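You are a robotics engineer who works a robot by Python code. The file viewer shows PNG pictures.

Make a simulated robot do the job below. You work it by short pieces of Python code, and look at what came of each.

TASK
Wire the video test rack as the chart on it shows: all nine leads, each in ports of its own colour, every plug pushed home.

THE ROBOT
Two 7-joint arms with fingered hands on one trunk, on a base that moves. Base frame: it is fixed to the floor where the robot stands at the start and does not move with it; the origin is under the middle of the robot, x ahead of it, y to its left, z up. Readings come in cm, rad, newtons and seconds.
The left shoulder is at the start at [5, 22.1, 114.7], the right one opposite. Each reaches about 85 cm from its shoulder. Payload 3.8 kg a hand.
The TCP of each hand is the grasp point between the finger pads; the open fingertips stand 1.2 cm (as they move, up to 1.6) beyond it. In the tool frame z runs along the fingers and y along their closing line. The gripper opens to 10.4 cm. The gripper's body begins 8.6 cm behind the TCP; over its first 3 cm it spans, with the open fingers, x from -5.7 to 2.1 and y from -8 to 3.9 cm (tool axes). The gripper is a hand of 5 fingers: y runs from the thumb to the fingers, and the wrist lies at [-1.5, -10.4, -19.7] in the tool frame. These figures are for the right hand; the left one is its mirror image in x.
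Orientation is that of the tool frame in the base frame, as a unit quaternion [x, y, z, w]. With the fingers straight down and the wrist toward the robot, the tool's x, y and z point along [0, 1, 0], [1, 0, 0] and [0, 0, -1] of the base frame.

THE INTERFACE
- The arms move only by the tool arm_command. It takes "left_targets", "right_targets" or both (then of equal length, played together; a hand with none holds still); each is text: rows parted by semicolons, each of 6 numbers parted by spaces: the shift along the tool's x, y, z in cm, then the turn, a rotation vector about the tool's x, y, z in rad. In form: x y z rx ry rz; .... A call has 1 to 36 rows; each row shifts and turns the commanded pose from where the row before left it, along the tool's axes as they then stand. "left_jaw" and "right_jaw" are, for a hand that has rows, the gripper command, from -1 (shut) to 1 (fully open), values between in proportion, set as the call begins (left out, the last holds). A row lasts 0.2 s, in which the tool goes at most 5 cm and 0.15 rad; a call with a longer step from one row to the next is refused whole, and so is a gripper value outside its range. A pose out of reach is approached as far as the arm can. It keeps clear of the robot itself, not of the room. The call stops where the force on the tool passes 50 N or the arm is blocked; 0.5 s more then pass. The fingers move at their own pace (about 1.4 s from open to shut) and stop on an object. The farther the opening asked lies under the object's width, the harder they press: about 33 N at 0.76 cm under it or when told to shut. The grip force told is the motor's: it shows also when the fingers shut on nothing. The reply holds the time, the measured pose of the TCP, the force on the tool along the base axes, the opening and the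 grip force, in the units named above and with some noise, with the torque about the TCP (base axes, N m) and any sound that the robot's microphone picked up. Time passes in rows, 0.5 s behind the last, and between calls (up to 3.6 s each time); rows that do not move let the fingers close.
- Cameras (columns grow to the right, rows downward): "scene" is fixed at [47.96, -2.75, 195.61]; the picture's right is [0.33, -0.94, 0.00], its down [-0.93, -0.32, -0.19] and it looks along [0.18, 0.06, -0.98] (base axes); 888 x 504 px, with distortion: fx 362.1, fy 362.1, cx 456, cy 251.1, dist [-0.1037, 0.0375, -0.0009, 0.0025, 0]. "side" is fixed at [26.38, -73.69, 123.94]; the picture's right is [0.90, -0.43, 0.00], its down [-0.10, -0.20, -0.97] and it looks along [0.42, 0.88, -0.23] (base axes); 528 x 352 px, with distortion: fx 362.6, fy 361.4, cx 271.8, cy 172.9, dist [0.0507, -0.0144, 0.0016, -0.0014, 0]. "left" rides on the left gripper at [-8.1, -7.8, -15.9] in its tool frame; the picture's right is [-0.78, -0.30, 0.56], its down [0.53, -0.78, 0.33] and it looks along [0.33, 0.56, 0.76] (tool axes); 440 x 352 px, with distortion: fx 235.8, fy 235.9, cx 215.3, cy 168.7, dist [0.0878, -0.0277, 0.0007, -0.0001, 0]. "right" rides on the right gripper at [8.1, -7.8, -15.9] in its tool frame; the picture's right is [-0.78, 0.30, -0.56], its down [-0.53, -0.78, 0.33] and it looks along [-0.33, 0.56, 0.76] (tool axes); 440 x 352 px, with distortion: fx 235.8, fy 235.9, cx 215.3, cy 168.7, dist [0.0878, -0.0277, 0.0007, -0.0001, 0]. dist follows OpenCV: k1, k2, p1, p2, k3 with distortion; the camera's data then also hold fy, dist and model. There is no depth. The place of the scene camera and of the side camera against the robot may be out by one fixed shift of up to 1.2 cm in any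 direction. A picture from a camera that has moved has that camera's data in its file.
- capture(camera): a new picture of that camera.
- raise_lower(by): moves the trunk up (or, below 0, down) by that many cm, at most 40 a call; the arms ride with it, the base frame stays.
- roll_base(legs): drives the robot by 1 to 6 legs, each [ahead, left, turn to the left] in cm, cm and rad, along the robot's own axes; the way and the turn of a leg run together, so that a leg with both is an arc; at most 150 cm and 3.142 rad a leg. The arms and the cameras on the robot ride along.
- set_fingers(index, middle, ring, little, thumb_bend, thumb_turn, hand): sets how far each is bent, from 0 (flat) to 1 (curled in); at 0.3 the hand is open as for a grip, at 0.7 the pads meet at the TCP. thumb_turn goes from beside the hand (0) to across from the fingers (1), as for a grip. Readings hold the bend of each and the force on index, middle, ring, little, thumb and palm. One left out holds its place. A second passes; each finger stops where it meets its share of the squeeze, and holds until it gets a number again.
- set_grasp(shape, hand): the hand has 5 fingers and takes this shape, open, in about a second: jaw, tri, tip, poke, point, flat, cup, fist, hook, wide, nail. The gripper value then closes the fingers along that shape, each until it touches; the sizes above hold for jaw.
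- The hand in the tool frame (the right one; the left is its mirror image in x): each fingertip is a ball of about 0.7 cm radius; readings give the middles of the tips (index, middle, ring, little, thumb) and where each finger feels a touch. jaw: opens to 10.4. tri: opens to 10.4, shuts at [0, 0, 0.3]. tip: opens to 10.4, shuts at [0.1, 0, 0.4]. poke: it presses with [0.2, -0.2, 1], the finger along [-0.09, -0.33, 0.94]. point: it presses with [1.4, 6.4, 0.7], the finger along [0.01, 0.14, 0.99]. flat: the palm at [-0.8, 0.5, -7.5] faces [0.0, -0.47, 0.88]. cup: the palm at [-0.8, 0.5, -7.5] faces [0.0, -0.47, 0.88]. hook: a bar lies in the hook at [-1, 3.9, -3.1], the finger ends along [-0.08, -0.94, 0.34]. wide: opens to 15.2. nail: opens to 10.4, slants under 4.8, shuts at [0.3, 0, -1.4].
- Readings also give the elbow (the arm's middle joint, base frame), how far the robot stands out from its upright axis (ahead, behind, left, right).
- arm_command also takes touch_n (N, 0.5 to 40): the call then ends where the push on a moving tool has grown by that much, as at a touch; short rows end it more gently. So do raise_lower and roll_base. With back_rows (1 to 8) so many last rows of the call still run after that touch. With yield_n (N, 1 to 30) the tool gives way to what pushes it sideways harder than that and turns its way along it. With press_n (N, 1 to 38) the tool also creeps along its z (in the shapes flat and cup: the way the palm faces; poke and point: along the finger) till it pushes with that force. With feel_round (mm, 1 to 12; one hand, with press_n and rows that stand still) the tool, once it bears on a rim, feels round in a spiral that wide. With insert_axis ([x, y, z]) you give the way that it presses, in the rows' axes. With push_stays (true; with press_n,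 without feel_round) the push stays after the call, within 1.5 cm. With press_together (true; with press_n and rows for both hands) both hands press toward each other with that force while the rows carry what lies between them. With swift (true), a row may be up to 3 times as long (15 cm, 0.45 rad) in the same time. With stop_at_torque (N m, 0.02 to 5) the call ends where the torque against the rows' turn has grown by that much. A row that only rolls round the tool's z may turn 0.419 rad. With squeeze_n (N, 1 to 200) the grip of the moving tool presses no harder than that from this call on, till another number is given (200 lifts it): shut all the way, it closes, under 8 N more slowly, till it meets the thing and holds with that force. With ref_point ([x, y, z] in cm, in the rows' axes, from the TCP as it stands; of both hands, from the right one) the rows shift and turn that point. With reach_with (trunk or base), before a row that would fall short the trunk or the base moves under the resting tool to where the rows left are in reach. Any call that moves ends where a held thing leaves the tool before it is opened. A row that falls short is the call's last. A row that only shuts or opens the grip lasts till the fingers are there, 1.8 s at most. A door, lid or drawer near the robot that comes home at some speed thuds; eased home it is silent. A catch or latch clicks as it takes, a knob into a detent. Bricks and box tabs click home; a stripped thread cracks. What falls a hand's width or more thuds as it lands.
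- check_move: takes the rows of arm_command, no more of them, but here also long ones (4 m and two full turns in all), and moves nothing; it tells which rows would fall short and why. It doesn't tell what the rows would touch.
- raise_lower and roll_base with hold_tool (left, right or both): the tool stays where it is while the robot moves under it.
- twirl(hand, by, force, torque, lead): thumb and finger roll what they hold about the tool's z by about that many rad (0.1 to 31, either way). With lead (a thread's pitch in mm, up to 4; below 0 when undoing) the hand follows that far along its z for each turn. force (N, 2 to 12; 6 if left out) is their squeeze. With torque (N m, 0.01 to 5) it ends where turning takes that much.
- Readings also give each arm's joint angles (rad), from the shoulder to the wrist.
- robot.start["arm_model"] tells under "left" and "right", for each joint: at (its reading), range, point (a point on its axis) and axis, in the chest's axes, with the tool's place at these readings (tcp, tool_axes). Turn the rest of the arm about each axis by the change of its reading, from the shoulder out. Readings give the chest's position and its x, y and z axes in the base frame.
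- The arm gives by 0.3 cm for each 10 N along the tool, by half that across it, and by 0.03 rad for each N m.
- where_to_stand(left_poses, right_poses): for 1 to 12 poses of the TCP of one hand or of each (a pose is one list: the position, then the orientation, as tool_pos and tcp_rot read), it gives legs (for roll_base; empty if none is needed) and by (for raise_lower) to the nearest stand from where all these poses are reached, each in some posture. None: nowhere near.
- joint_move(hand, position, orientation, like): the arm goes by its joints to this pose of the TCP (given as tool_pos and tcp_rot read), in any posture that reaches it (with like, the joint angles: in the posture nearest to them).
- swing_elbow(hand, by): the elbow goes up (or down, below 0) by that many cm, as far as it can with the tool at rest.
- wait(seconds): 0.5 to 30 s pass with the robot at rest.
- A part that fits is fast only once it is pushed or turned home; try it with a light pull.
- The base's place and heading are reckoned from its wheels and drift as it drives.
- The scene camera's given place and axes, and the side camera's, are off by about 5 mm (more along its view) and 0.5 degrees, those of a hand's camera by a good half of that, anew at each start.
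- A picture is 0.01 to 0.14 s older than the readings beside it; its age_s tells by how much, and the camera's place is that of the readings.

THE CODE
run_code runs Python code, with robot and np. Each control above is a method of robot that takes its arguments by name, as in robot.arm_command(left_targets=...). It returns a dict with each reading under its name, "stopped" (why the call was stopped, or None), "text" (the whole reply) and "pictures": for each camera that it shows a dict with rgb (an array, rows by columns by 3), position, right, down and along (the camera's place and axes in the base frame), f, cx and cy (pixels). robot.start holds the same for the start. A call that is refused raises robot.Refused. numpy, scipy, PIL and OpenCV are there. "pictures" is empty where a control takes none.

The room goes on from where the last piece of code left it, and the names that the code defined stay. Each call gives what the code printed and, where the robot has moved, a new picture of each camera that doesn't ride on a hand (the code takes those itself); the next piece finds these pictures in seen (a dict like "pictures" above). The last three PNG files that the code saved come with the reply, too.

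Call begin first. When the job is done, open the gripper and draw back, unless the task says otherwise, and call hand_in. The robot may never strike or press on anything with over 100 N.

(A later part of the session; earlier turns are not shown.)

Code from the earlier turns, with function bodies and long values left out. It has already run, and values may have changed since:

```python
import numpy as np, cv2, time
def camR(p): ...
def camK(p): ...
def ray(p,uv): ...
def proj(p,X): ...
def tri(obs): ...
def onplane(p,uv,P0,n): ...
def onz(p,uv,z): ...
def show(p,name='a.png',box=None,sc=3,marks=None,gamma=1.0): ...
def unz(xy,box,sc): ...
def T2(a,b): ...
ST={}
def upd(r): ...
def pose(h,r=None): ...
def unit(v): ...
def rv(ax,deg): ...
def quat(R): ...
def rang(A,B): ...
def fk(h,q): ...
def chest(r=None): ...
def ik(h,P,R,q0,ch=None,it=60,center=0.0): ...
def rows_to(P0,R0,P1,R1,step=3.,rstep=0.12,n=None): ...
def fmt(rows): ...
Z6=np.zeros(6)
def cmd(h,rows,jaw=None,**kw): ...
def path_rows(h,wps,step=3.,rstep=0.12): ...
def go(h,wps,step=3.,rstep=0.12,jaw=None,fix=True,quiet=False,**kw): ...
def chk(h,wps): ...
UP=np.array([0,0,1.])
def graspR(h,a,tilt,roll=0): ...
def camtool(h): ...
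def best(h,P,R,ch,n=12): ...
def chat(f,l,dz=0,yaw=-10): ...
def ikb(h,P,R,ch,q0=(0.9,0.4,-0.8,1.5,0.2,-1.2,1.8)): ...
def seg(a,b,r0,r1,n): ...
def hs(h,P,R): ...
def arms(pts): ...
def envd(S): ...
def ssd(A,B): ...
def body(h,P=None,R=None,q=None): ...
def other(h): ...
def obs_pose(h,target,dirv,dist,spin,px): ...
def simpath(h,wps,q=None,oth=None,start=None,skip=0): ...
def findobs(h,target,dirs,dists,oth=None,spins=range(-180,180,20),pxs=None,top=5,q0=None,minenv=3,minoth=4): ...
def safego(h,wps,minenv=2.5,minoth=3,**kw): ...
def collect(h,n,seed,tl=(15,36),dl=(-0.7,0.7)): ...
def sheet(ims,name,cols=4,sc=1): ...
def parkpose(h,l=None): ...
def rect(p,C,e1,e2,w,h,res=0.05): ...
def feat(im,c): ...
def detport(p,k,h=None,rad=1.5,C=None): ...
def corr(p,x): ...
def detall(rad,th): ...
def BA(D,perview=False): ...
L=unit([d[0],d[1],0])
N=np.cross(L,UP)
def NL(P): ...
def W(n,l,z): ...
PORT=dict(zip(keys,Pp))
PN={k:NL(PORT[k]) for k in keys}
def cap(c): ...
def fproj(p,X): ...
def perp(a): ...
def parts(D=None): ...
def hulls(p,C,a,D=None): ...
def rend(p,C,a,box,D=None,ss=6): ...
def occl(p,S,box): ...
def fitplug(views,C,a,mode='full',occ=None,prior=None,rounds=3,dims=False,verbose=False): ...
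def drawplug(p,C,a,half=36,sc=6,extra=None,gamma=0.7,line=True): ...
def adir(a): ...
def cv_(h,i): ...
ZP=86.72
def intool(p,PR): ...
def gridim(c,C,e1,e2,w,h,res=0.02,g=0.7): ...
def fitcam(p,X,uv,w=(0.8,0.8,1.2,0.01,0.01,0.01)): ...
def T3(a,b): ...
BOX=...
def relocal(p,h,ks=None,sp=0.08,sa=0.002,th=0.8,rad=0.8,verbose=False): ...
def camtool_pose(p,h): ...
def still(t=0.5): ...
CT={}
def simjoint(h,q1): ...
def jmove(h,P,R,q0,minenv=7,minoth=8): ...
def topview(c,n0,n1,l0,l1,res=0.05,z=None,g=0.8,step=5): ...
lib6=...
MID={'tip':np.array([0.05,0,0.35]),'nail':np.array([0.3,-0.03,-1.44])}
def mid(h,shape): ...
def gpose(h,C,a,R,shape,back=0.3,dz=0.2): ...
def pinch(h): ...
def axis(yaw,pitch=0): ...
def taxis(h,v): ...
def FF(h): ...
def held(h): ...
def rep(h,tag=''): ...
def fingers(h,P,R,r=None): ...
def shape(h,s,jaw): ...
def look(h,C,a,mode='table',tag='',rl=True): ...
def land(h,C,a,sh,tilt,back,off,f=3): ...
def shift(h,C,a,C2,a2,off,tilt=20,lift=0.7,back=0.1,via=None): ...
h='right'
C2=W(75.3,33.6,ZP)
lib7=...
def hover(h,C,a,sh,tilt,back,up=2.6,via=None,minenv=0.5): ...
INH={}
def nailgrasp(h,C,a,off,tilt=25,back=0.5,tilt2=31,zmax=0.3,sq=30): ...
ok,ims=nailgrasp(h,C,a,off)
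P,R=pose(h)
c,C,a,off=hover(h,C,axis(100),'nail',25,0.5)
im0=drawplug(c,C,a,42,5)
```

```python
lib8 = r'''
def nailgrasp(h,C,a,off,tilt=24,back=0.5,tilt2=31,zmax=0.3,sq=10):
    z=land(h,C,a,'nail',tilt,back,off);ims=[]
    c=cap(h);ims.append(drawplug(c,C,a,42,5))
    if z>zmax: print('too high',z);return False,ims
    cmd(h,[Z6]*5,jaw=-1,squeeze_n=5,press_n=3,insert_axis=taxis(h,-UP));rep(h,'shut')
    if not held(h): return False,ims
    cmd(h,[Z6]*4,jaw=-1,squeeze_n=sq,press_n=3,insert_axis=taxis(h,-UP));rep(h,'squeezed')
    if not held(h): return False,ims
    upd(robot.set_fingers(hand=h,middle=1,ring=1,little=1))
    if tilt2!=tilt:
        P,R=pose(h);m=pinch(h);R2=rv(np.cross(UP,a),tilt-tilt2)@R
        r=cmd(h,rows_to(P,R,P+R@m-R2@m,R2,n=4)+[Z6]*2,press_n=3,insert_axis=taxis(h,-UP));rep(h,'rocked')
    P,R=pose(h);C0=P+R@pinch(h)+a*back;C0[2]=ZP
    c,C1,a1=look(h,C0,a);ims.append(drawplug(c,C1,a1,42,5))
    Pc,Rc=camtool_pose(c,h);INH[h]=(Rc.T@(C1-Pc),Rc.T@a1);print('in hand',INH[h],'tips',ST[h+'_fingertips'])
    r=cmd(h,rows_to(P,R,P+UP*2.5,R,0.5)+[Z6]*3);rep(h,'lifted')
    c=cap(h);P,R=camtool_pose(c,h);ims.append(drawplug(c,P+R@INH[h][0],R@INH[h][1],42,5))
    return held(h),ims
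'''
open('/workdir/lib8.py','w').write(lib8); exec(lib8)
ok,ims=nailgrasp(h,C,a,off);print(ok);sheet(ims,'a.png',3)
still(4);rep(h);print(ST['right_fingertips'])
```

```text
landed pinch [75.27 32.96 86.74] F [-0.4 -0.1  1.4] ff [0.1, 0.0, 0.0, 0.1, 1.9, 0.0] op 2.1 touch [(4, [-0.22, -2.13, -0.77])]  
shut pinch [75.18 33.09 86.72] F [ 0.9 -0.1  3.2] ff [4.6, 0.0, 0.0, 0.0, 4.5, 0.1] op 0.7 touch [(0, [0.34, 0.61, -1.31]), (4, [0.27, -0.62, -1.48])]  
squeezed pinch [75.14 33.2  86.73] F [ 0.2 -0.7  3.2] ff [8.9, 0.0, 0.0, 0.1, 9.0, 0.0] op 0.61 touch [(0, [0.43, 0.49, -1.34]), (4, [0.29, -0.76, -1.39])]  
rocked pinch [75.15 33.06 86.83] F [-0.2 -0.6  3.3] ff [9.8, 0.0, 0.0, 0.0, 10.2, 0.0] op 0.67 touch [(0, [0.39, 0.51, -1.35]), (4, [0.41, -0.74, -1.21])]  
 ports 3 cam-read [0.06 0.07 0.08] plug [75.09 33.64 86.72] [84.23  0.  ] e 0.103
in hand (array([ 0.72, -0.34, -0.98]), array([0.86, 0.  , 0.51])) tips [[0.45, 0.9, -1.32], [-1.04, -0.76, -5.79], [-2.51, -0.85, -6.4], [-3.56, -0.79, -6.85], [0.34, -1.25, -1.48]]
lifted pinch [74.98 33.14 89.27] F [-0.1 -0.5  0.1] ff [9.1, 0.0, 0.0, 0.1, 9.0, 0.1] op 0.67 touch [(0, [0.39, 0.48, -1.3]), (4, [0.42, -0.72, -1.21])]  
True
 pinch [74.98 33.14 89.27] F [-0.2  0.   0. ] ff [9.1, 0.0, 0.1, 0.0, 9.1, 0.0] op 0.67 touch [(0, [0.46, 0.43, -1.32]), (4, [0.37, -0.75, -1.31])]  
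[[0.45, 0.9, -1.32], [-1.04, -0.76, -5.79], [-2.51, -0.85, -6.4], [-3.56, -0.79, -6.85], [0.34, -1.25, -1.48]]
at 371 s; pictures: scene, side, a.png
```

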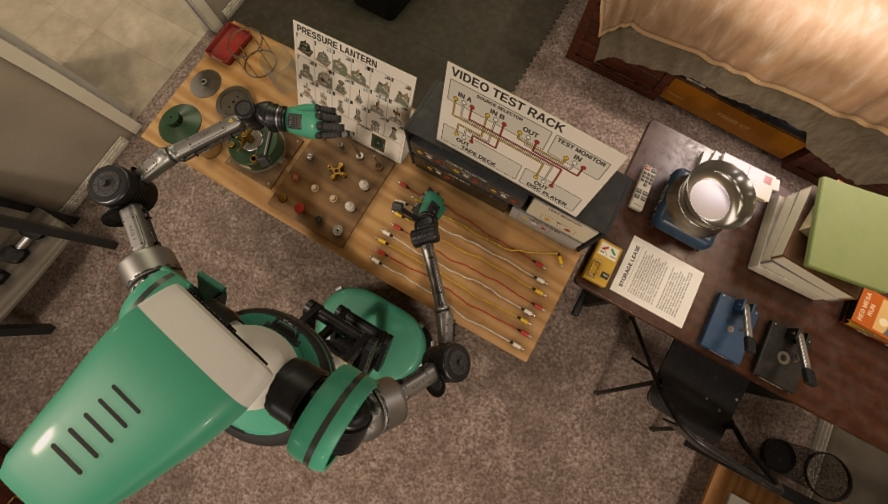

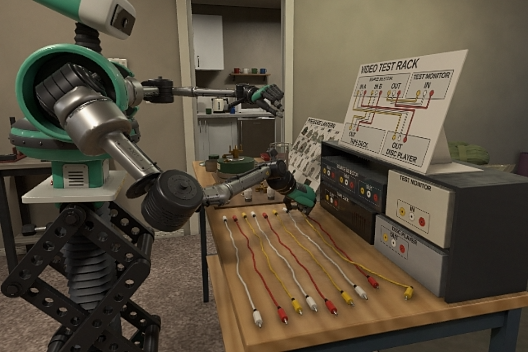

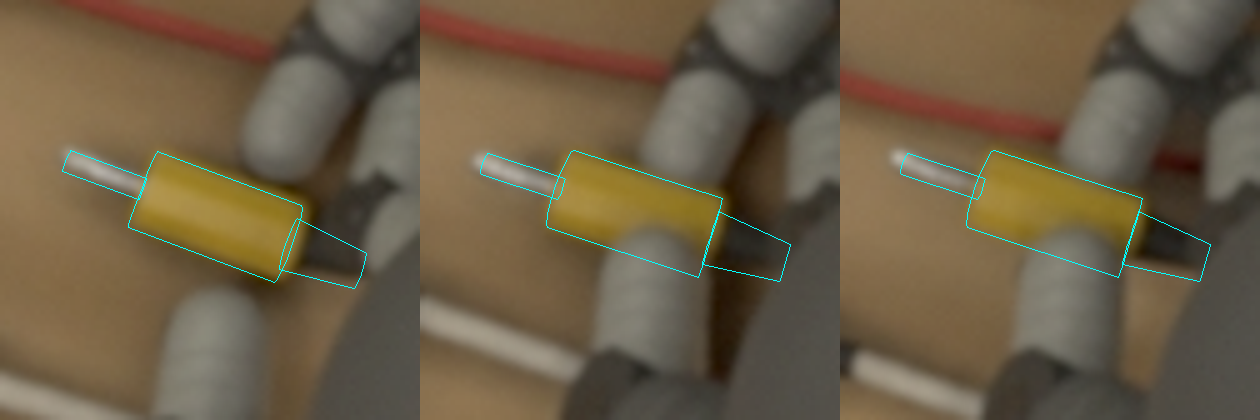

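```python
lib9 = r'''
def plugpose(h,C,a,roll):
    """tool pose that puts the held plug's middle at C, along a, the hand rolled over the top"""
    Ct,at=INH[h];s=1 if h=='right' else -1
    yt=unit(np.array([0,1.,0])-at*at[1]);Bt=np.c_[at,yt,np.cross(at,yt)]
    a=unit(a);yw=graspR(h,a,30,roll)[:,1];Bw=np.c_[a,yw,np.cross(a,yw)]
    R=Bw@Bt.T;return np.array(C)-R@Ct,R
def intool(p,PR):
    P,R=PR;q=dict(p);q['position']=R.T@(p['position']-P)
    for k in('right','down','along'): q[k]=R.T@p[k]
    return q
def tiltof(at,h): return np.degrees([np.arctan2(at[2],abs(at[0])),np.arcsin(at[1])])
'''
open('/workdir/lib9.py','w').write(lib9); exec(lib9)
Ci=W(72,29,98)
Pi,Ri=plugpose(h,Ci,axis(40),10)
safego(h,[(pose(h)[0]+UP*4,None),(Pi,Ri)],step=1.5,rstep=.1,minenv=1,fix=False);rep(h)
o=findobs('left',Ci,[L+UP*.15-N*.1,L+UP*.3-N*.15,L+UP*.25-N*.35],[23,27],top=4,pxs=[(300,150),(350,150)],minenv=4,minoth=4,q0=ST['left_joint angles'],spins=range(20,140,20))
for oo in o[:4]:
    if safego('left',[(oo['P']+L*5+UP*4,oo['R']),(oo['P'],oo['R'])],minenv=4): break
still();cl=cap('left');c=cap('right');rep('right')
cl,n=relocal(cl,'left',verbose=True);c,n=relocal(c,'right',verbose=True)
P,R=camtool_pose(c,h);C=P+R@INH[h][0];a=R@INH[h][1]
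F=fingers(h,P,R)
C1,a1,e=fitplug([c,cl],C,a,occ=[F,F],verbose=True);print(NL(C),adir(a),NL(C1),adir(a1),e)
print(R.T@(C1-P),tiltof(R.T@a1,h),pinch(h))
sheet([drawplug(c,C1,a1,36,7),drawplug(cl,C1,a1,36,7)],'a.png')
```

```text
right at [75.95 16.19 96.83] err [ 0.12 -0.06  0.08] ang 0.002 F [0.0, 0.5, 0.2] q [ 0.68  0.45 -0.77  1.9   0.22 -1.62  1.87]
 pinch [71.88 28.5  98.24] F [-0.1  0.5  0.2] ff [9.1, 0.1, 0.0, 0.1, 9.0, 0.1] op 0.67 touch [(0, [0.39, 0.4, -1.28]), (4, [0.4, -0.7, -1.31])]  
{'s': 10.564912394166395, 'm': 0.99, 'env': (6.4, 'rod', 38), 'oth': 6.7, 'dv': array([-0.18,  1.04,  0.25]), 'di': 27, 'sp': 80, 'px': (300, 150), 'P': array([ 79.86,  25.16, 105.33]), 'q': array([ 1.28,  0.81, -1.43,  1.53, -0.3 ,  0.63,  0.74])}
{'s': 10.05608280837492, 'm': 0.96, 'env': (6.6, 'rod', 38), 'oth': 5.5, 'dv': array([-0.18,  1.04,  0.25]), 'di': 27, 'sp': 80, 'px': (350, 150), 'P': array([ 80.09,  25.8 , 108.54]), 'q': array([ 1.2 ,  0.84, -1.34,  1.55, -0.1 ,  0.65,  0.52])}
{'s': 9.889927456629469, 'm': 0.85, 'env': (9.3, 'rod', 38), 'oth': 4.8, 'dv': array([-0.18,  1.04,  0.25]), 'di': 27, 'sp': 100, 'px': (300, 150), 'P': array([ 77.81,  24.46, 106.82]), 'q': array([ 1.3 ,  0.85, -1.43,  1.66, -0.42,  0.58,  0.54])}
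{'s': 9.800858095644733, 'm': 1.1, 'env': (6.8, 'rod', 38), 'oth': 4.8, 'dv': array([0.02, 1.01, 0.3 ]), 'di': 27, 'sp': 100, 'px': (300, 150), 'P': array([ 79.27,  23.44, 107.23]), 'q': array([ 1.35,  0.7 , -1.41,  1.39, -0.46,  0.89,  0.55])}
left at [ 79.97  25.04 105.34] err [ 0.11 -0.12  0.01] ang 0.005 F [0.0, 0.5, 0.1] q [ 1.4   0.81 -1.56  1.53 -0.16  0.62  0.67]
 pinch [71.81 28.6  98.23] F [ 0.   0.3 -0.4] ff [9.0, 0.0, 0.0, 0.0, 9.0, 0.1] op 0.67 touch [(0, [0.41, 0.56, -1.17]), (4, [0.48, -0.76, -1.29])]  
reloc left ['AY', 'AW', 'AR', 'BY', 'BW', 'BR', 'OY', 'OW', 'OR', 'TY', 'TW', 'TR'] [ 0.03 -0.04  0.04] [-0.11  0.09  0.01] rms 0.06
reloc right ['AW', 'AR', 'BY', 'BW', 'BR', 'OY', 'OW', 'TY', 'TW', 'TR', 'DY', 'DW', 'DR'] [-0.03  0.01 -0.03] [-0.02 -0.09 -0.02] rms 0.06
[72.08 29.01 98.14] 0.1528279736672946 
[72.08 29.02 98.17] 0.14753646912992277 
[72.08 29.02 98.16] 0.14539858817367238 
[72.07 29.01 98.06] [40.04 -0.15] [72.08 29.02 98.16] [40.24  2.98] 0.14539858817367238
[ 0.78 -0.35 -1.06] [27.79 -0.48] [ 0.4  -0.17 -1.4 ]
at 377 s; pictures: scene, side, a.png
```

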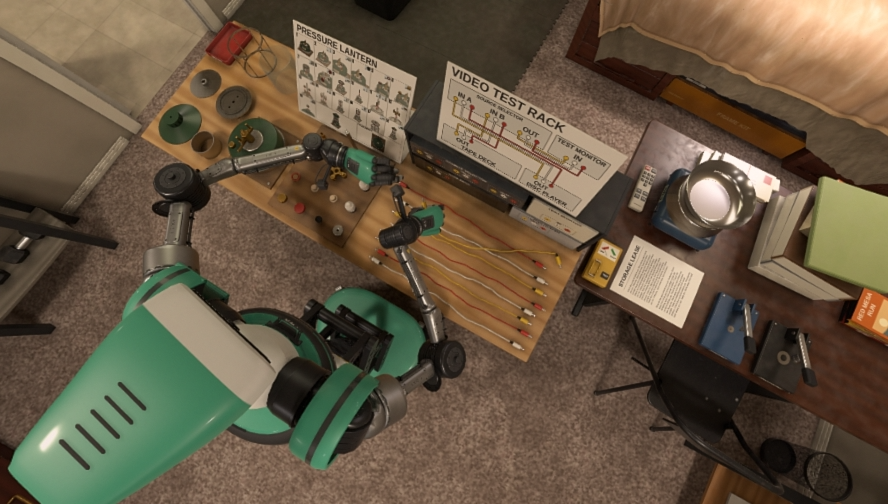

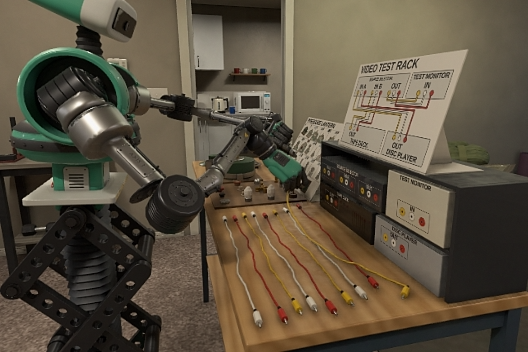

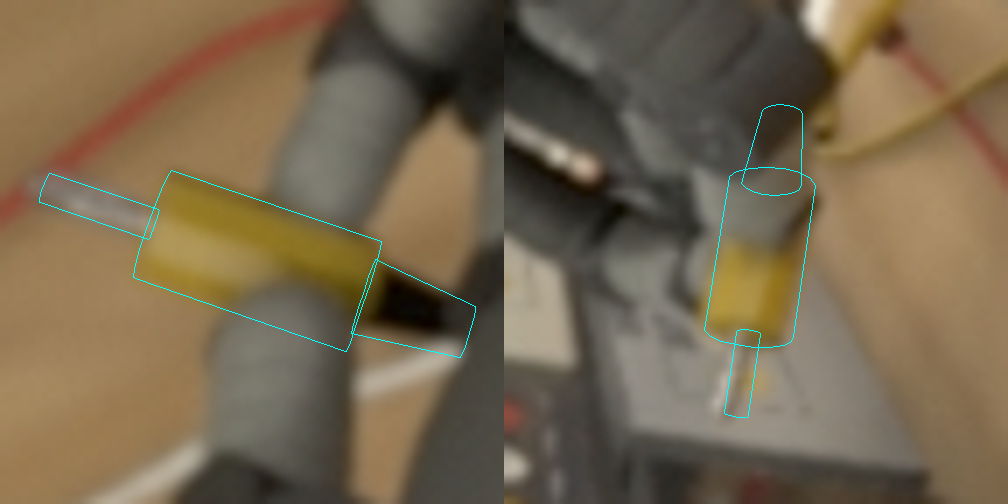

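```python
print(NL(cl['position']))
Ci=cl['position']+unit(W(85.6,15,90.5)-cl['position'])*27;print(NL(Ci))
VS=[]
for yaw,ro in ((72,0),(85,15)):
    Pi,Ri=plugpose(h,Ci,axis(yaw),ro)
    if not safego(h,[(Pi,Ri)],step=1.5,rstep=.1,minenv=1,minoth=2.5,fix=False): continue
    still();cl=cap('left');c=cap('right');rep(h)
    cl,n=relocal(cl,'left');c,n=relocal(c,'right')
    P,R=camtool_pose(c,h);C=P+R@INH[h][0];a=R@INH[h][1];F=fingers(h,P,R)
    C1,a1,e=fitplug([c,cl],C,a,occ=[F,F],rounds=4);print(n,e,R.T@(C1-P),tiltof(R.T@a1,h),'tip',R.T@(C1+a1*2.47-P))
    VS+=[drawplug(c,C1,a1,36,6),drawplug(cl,C1,a1,36,6)]
sheet(VS,'a.png',2)
```

```text
[ 63.48  53.67 104.36]
[76.28 31.29 96.34]
right at [80.66 17.58 95.05] err [-0.06 -0.11 -0.08] ang 0.004 F [-0.3, 0.4, -0.5] q [ 0.76  0.53 -0.8   1.73  0.46 -1.13  1.33]
 pinch [76.23 30.64 96.45] F [ 0.   0.  -0.2] ff [9.1, 0.0, 0.0, 0.0, 9.1, 0.0] op 0.67 touch [(0, [0.37, 0.52, -1.25]), (4, [0.44, -0.65, -1.33])]  
10 0.11082602725974547 [ 0.85 -0.36 -1.06] [23.05 -2.42] tip [ 3.12 -0.47 -0.1 ]
right at [80.57 17.98 95.17] err [0.11 0.15 0.09] ang 0.007 F [-1.0, 0.4, -0.2] q [ 0.91  0.48 -0.78  1.47  0.94 -1.21  0.95]
 pinch [76.53 30.93 96.55] F [-0.1 -0.1 -0.3] ff [8.9, 0.0, 0.0, 0.0, 8.8, 0.0] op 0.66 touch [(0, [0.43, 0.49, -1.28]), (4, [0.42, -0.63, -1.31])]  
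8 0.14200805701619 [ 0.85 -0.36 -1.05] [24.4  -1.57] tip [ 3.1  -0.43 -0.03]
at 381 s; pictures: scene, side, a.png
```

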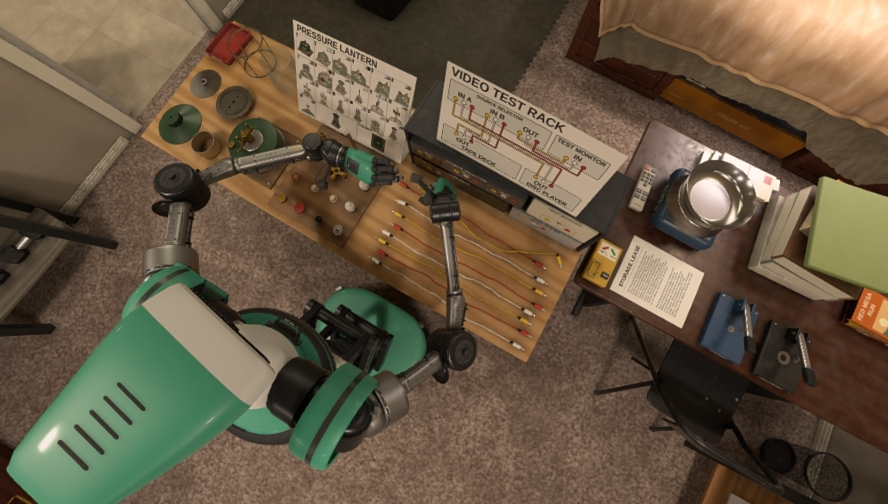

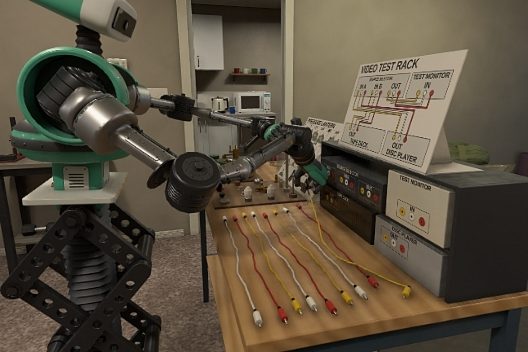

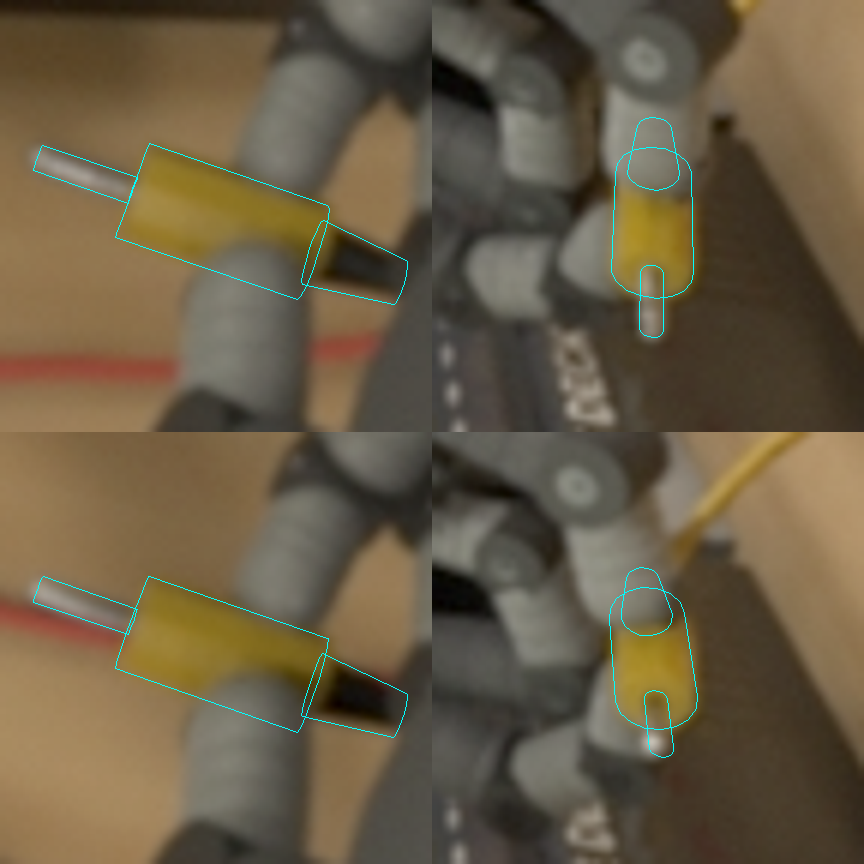

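```python
INH[h]=(np.array([.85,-.36,-1.06]),unit([2.27,-.1,.96]))
cl0=intool(cl,(P,R))
Pi,Ri=plugpose(h,W(74,30,96),axis(0),25)
safego(h,[(Pi,Ri)],step=1.5,rstep=.1,minenv=1,minoth=2.5,fix=False)
still();cl=cap('left');c=cap('right');rep(h);cl,n=relocal(cl,'left');c,n=relocal(c,'right');P,R=camtool_pose(c,h)
cl1=intool(cl,(P,R));ct=CT[h][0]
print(cl0['position'],cl1['position'])
ims=[]
for v in (cl0,cl1):
    ims.append(drawplug(v,ct,np.array([1.,0,0]),45,5,extra=[ct,ct+[1,0,0],ct+[2,0,0]],line=False))
sheet(ims,'a.png')
# seen on the plane through the camera, along the plug and up
u=unit(np.cross([0,1,0],INH[h][1]));u=u*np.sign(-u[2])
gridim(cl,P+R@ct,N,-UP,6,5,0.015).save('b.png');print(NL(cl['position']),NL(P+R@ct))
```

```text
NOT GOING right {'e': 0.0, 'm': 0.08, 'env': (4.2, 'rack', 6), 'oth': 2.2, 'q': array([ 0.88,  0.24, -0.83,  1.56,  0.36, -1.93,  2.54])}
 pinch [76.52 30.92 96.54] F [0.2 0.5 0. ] ff [9.0, 0.0, 0.1, 0.1, 8.9, 0.0] op 0.66 touch [(0, [0.37, 0.53, -1.36]), (4, [0.37, -0.69, -1.31])]  
[ 20.85 -16.44   6.6 ] [ 20.86 -16.44   6.58]
[ 63.51  53.65 104.35] [ 73.52  30.08 114.55]
at 382 s; pictures: scene, side, a.png, b.png
```

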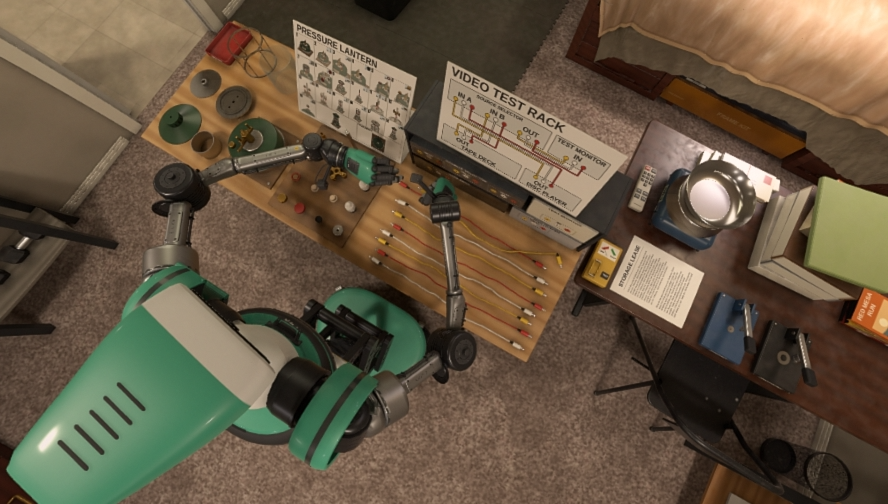

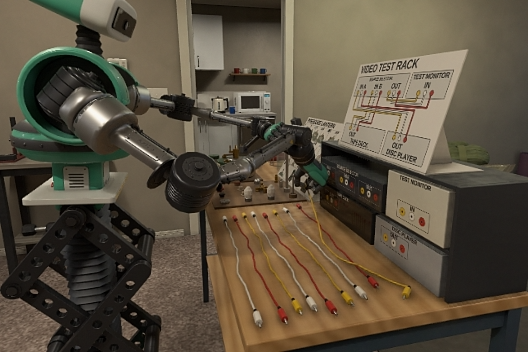

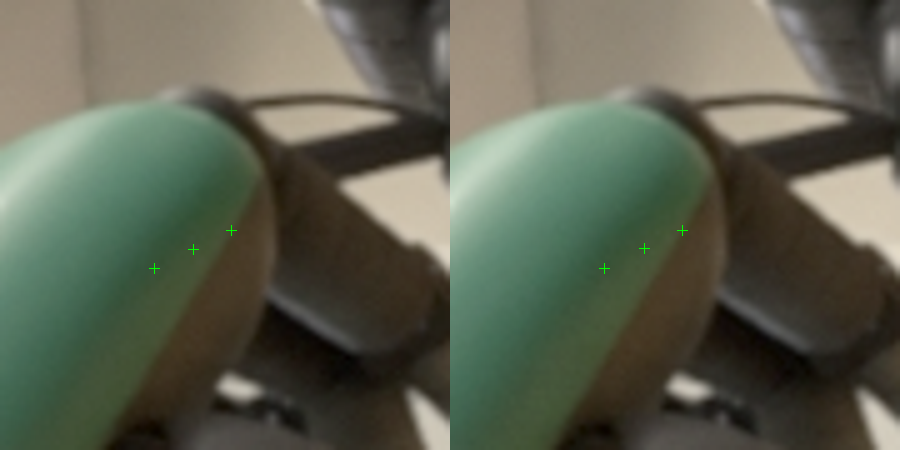

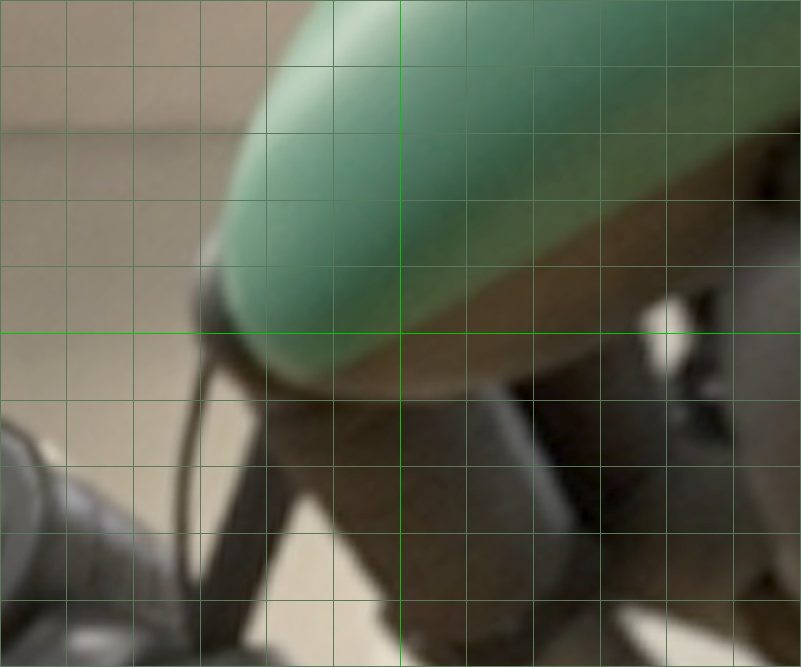

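```python
Po,Ro=obs_pose('left',W(75,30,97.3),L*.9-N*.4+UP*.4,30,60,(350,150))
safego('left',[(Po,Ro)],minenv=4,minoth=2.5)
Pi,Ri=plugpose(h,W(75,30,96),axis(0),25)
safego(h,[(Pi,Ri)],step=1.5,rstep=.1,minenv=1,minoth=2.5,fix=False)
still();cl=cap('left');c=cap('right');rep(h);cl,n=relocal(cl,'left');c,n=relocal(c,'right');P,R=camtool_pose(c,h)
gridim(cl,c['position'],N,-UP,6,5,0.015).save('b.png');print(NL(cl['position']),NL(c['position']))
show(cl,'a.png',sc=2.5,gamma=.7)
```

```text
left at [ 84.33  29.22 107.74] err [-0.04  0.09 -0.14] ang 0.008 F [-0.7, -0.8, 0.2] q [ 1.44  0.89 -1.57  1.52 -0.04  0.5   0.93]
right at [78.54 17.13 94.73] err [-0.11 -0.06  0.06] ang 0.005 F [0.2, -0.6, -0.5] q [ 0.88  0.21 -0.79  1.52  0.33 -1.92  2.5 ]
 pinch [74.34 29.71 96.09] F [-0.1 -0.1  0. ] ff [9.0, 0.1, 0.0, 0.0, 8.7, 0.1] op 0.66 touch [(0, [0.36, 0.55, -1.23]), (4, [0.45, -0.83, -1.16])]  
[ 63.62  55.29 108.48] [ 75.92  29.42 114.2 ]
at 389 s; pictures: scene, side, b.png, a.png
```

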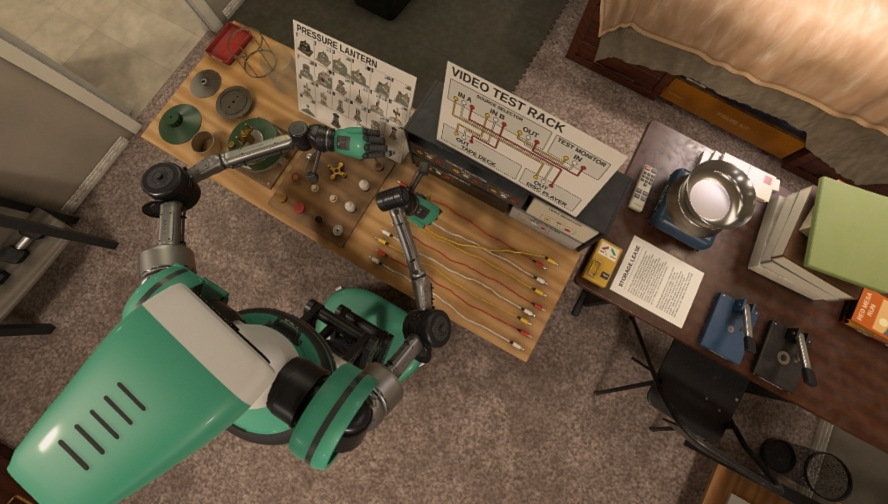

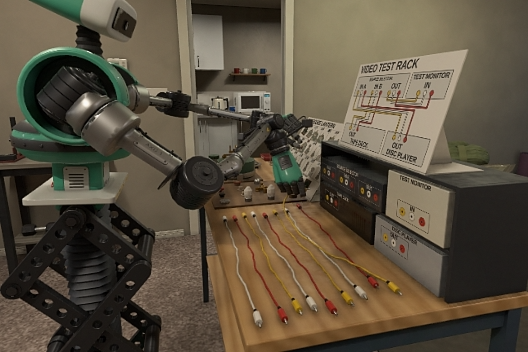

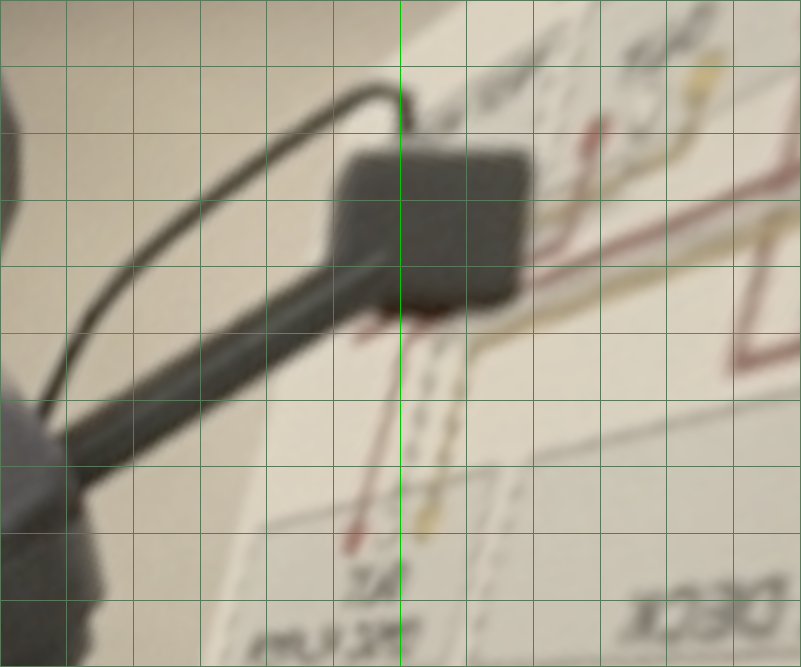

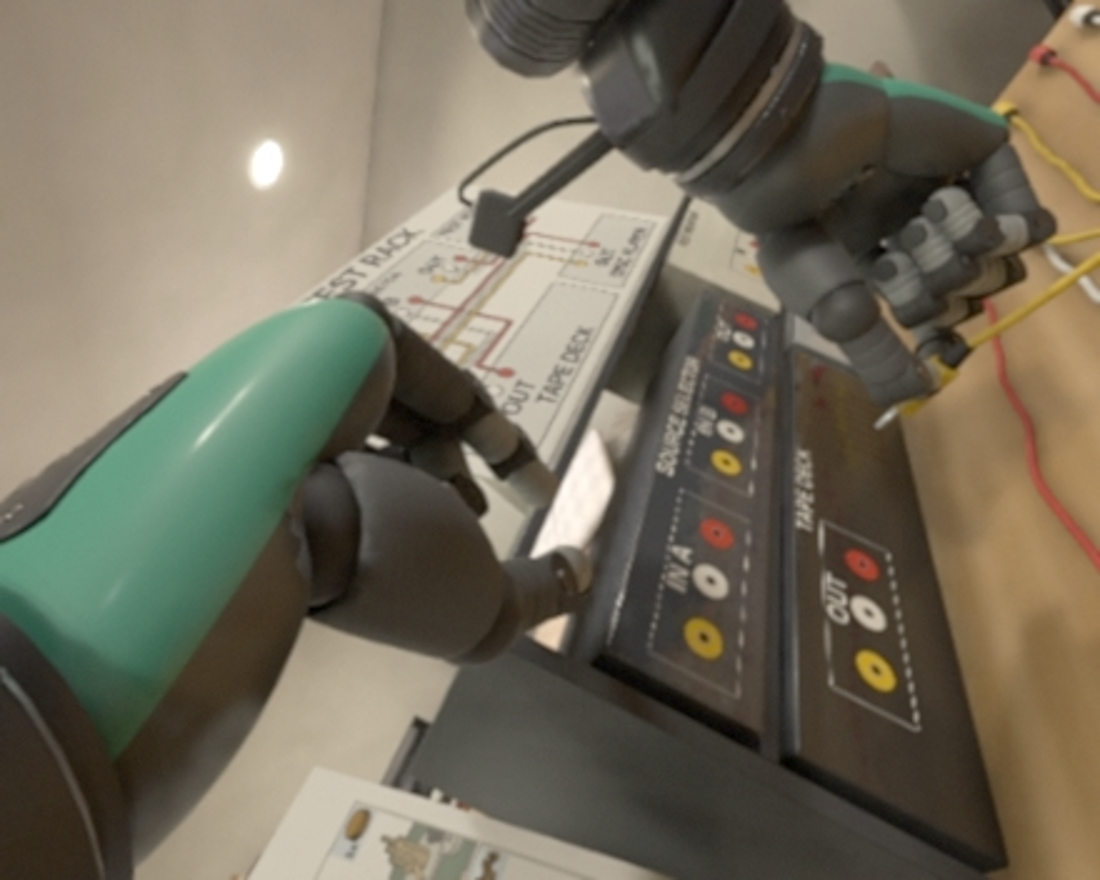

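```python
# camera housing in the tool frame (sphere) and chart faces
bx=R.T@(c['position']+N*.3+UP*1.5-P);print(bx)
HS=np.vstack([seg([.3,1.1,-1.4],[.45,3.2,-1.95],.65,.72,4),seg([.45,3.2,-1.95],[.7,4.5,-4.0],.72,.8,3),seg([.7,4.5,-4.0],[1,2.8,-7.5],.9,1.2,3),
 seg([.3,-1.3,-1.5],[.4,-3.5,-2.2],.72,.85,4),seg([.4,-3.5,-2.2],[.5,-3.8,-5.5],.85,1.0,3),seg([.5,-3.8,-5.5],[.3,-3.4,-9],1.6,2,2),
 seg([-1.1,.1,-3.9],[-4.3,.3,-5.3],.8,.8,3),seg([-1.1,2.6,-3.6],[-4.4,1.8,-4.7],.85,.85,3),seg([-1,-.6,-5.8],[-3.6,-.8,-6.8],.8,.8,3),
 seg([-.2,2,-7.3],[-3.6,2,-8],2.0,2.0,3),seg([-1.5,0,-9.5],[-1.5,-5,-12.5],3.7,3.9,3),seg([-1.5,-5,-12.5],[-1.5,-10.4,-19.7],3.9,4.3,4),
 seg(bx,bx,1.45,1.45,1),seg(bx,[2,-7.5,-16],.6,.6,4),seg([0,1.6,.35],[0,-1.7,.3],0.01,0.01,2)])
BOX=[b for b in BOX if not b[0].startswith('chart')]+[('chart%d'%i,(86.4+.27*3*i,100),(-9.5,34),(108.3+3*i,111.3+3*i)) for i in range(8)]
def inspose(h,k,d,roll,delta):
    """pin tip at depth d (below 0: short of the panel); the hand leans back by delta about the tip"""
    tip=PORT[k]+N*d;P,R=plugpose(h,tip-N*2.47,N,roll)
    s=1 if h=='right' else -1
    Q=rv(R[:,1],s*delta)
    return tip+Q@(P-tip),Q@R
for dl in (0,4):
    Pi,Ri=inspose(h,'TY',1.26,32,dl);print(dl,envd(hs(h,Pi,Ri)[-7:-6]),NL(hs(h,Pi,Ri)[-7,:3]),adir(Ri@INH[h][1]))
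P1,R1=inspose(h,'TY',-1,32,4)
s=simpath(h,[(P1,R1),(Pi,Ri)]);print(s)
oth=np.vstack([body(h,Pi,Ri,s['q']),body(h,Pi-N*5,Ri,s['q'])])
o=findobs('left',PORT['TY']-N*1,[L+UP*.6-N*.3,L+UP*.8-N*.3,L+UP*.45-N*.45,L+UP*.65-N*.45,L+UP*1-N*.45],[33,39],oth=oth,top=6,pxs=[(300,150),(370,150)],minenv=3.5,minoth=3,q0=ST['left_joint angles'],spins=range(20,160,20))
```

```text
[  8.82  -8.36 -17.36]
0 (-0.8, 'chart0', 0) [ 85.76  32.9  110.5 ] [-0.  0.]
4 (0.4, 'chart0', 0) [ 84.5   33.02 110.4 ] [-2.12  3.39]
{'e': 0.0, 'm': 0.25, 'env': (0.4, 'chart0', 38), 'oth': -0.4, 'q': array([ 1.02, -0.12, -0.67,  0.82,  0.17, -1.47,  2.43])}
{'s': 11.35, 'm': 0.73, 'env': (6.7, 'rod', 17), 'oth': 8.4, 'dv': array([-0.13,  1.04,  0.6 ]), 'di': 39, 'sp': 100, 'px': (370, 150), 'P': array([ 89.95,  35.98, 111.84]), 'q': array([ 1.48,  0.68, -1.36,  0.9 , -0.42,  1.28,  0.52])}
{'s': 11.3, 'm': 0.58, 'env': (6.6, 'lch3', 44), 'oth': 9.2, 'dv': array([-0.13,  1.04,  0.8 ]), 'di': 39, 'sp': 80, 'px': (370, 150), 'P': array([ 93.69,  34.4 , 112.48]), 'q': array([ 1.58,  0.49, -1.43,  0.61, -0.48,  1.28,  0.89])}
{'s': 10.987635541753386, 'm': 0.73, 'env': (7.2, 'rod', 17), 'oth': 7.0, 'dv': array([-0.13,  1.04,  0.6 ]), 'di': 39, 'sp': 120, 'px': (370, 150), 'P': array([ 86.18,  35.45, 111.96]), 'q': array([ 1.46,  0.78, -1.34,  1.12, -0.5 ,  1.27,  0.27])}
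{'s': 10.95, 'm': 0.87, 'env': (5.9, 'lch2', 44), 'oth': 10.8, 'dv': array([-0.27,  1.06,  1.  ]), 'di': 39, 'sp': 60, 'px': (370, 150), 'P': array([ 94.67,  35.38, 111.62]), 'q': array([ 1.62,  0.63, -1.52,  0.91, -0.58,  0.93,  1.41])}
{'s': 10.932089737508598, 'm': 1.01, 'env': (6.9, 'rod', 13), 'oth': 7.0, 'dv': array([-0.27,  1.06,  0.65]), 'di': 39, 'sp': 100, 'px': (370, 150), 'P': array([ 88.04,  35.64, 112.04]), 'q': array([ 1.45,  0.86, -1.37,  1.25, -0.46,  1.  ,  0.64])}
{'s': 10.897481791898523, 'm': 0.95, 'env': (6.2, 'rack', 43), 'oth': 7.6, 'dv': array([-0.27,  1.06,  1.  ]), 'di': 39, 'sp': 80, 'px': (370, 150), 'P': array([ 92.37,  33.01, 113.5 ]), 'q': array([ 1.63,  0.64, -1.48,  0.99, -0.61,  1.  ,  1.15])}
at 389 s; pictures: none, as the robot has not moved
```

```python
oo=o[0];OBS_T=(oo['P'],oo['R'])
Pl,Rl=pose('left')
safego('left',[(Pl+L*5+UP*5,Rl),OBS_T],minenv=4,minoth=2.5,step=2)
def measure(h,k,other_=True,sc=6,prior_w=(0.06,0.04),rounds=3,half=30):
    still();c=cap(h);c,n=relocal(c,h);P,R=camtool_pose(c,h);F=fingers(h,P,R);V=[c];n2=0
    if other_:
        c2=cap(other(h));c2,n2=relocal(c2,other(h));V.append(c2)
    C=P+R@INH[h][0];a=R@INH[h][1];ray_=unit(C-c['position'])
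    def prior(cc,aa): return np.r_[(cc-C)/prior_w[0]*0.3,(aa-a)/prior_w[1]*0.3]
    C1,a1,e=fitplug(V,C,a,occ=[F]*len(V),prior=prior,rounds=rounds)
    t0=NL(C+a*2.47)-PN[k];t1=NL(C1+a1*2.47)-PN[k]
    print('ports',n,n2,'cam-read',NL(P)-NL(pose(h)[0]),'tip pred',t0,adir(a),'fit',t1,adir(a1),'e %.2f'%e,'in hand',R.T@(C1-P),tiltof(R.T@a1,h))
    ims=[drawplug(v,C1,a1,half,sc,extra=[PORT[k]]) for v in V]
    return dict(P=P,R=R,C=C1,a=a1,C0=C,a0=a,V=V,ims=ims)
k='TY'
P1,R1=inspose(h,k,-1.5,32,3)
safego(h,[(P1+UP*2-N*2,R1),(P1,R1)],step=1,rstep=.08,minenv=1.0,minoth=3,touch_n=4);rep(h)
M=measure(h,k,sc=8);sheet(M['ims'],'a.png')
```

```text
left at [ 89.72  36.28 111.87] err [-0.23  0.3   0.03] ang 0.010 F [-0.6, 0.9, 0.2] q [ 1.56  0.7  -1.54  0.92 -0.27  1.25  0.46]
right at [86.23 21.89 89.47] err [-0.09 -0.06 -0.03] ang 0.007 F [0.2, 0.2, -0.1] q [ 0.96 -0.02 -0.78  1.03  0.27 -1.56  2.51]
 pinch [81.04 35.54 90.78] F [ 0.2  0.2 -0.1] ff [9.1, 0.1, 0.0, 0.0, 8.6, 0.1] op 0.66 touch [(0, [0.36, 0.49, -1.12]), (4, [0.38, -0.76, -1.26])]  
ports 3 5 cam-read [-0.12  0.01 -0.03] tip pred [-1.68 -0.1  -0.06] [-1.83  2.42] fit [-1.77 -0.14  0.02] [-3.88  6.95] e 0.09 in hand [ 0.74 -0.34 -0.99] [17.99 -3.01]
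at 398 s; pictures: scene, side, a.png
```

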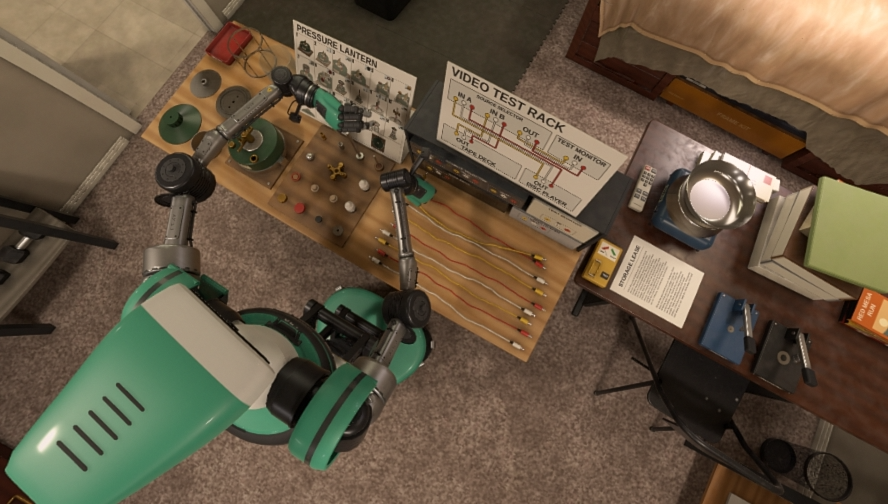

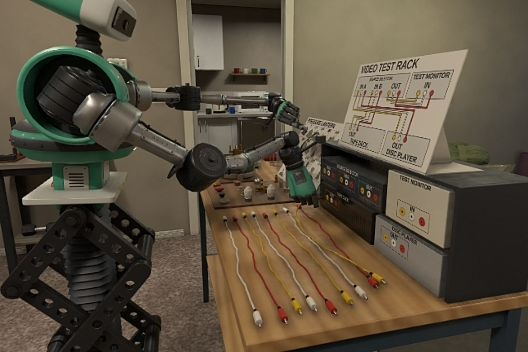

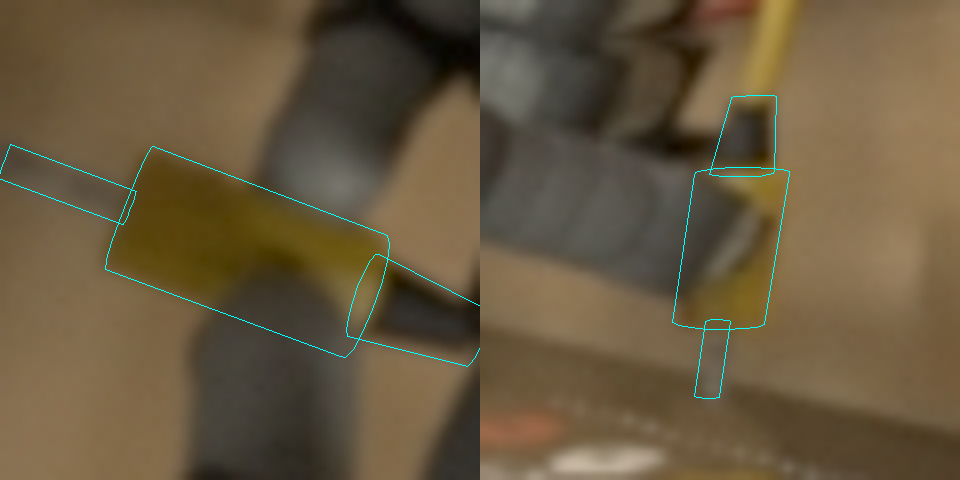

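```python
def capn(h,n=3):
    cs=[cap(h) for i in range(n)];c=dict(cs[-1]);c['rgb']=np.mean([x['rgb'] for x in cs],0).round().astype(np.uint8);return c
t0=ST['t']
c=capn('right',4);cl=capn('left',4);still();print(ST['t']-t0)
c,n=relocal(c,'right');cl,n=relocal(cl,'left')
def enh(p,C,half,sc,marks=None):
    cc=fproj(p,C);box=(int(cc[0]-half),int(cc[1]-half),int(cc[0]-half)+2*half,int(cc[1]-half)+2*half)
    a=p['rgb'].astype(float);s=a[max(0,box[1]):box[3],max(0,box[0]):box[2]];lo,hi=np.percentile(s,[1,99])
    q=dict(p);q['rgb']=(np.clip((a-lo)/(hi-lo),0,1)*255).astype(np.uint8)
    return q
tip=M['C']+M['a']*2.47;tip0=M['C0']+M['a0']*2.47
ims=[]
for v in (c,cl):
    hf=40 if v is c else 28
    q=enh(v,tip,hf,7);ims.append(drawplug(q,tip-N*.5,N,hf,560/2/hf,extra=[tip,PORT[k],M['C']-M['a']*2.39],gamma=.8,line=False))
sheet(ims,'a.png');rep(h)
```

```text
0.5
 pinch [81.05 35.52 90.78] F [ 0.  -0.  -0.3] ff [9.1, 0.0, 0.0, 0.0, 8.6, 0.1] op 0.66 touch [(0, [0.33, 0.5, -1.04]), (4, [0.34, -0.66, -1.26])]
at 398 s; pictures: scene, side, a.png
```

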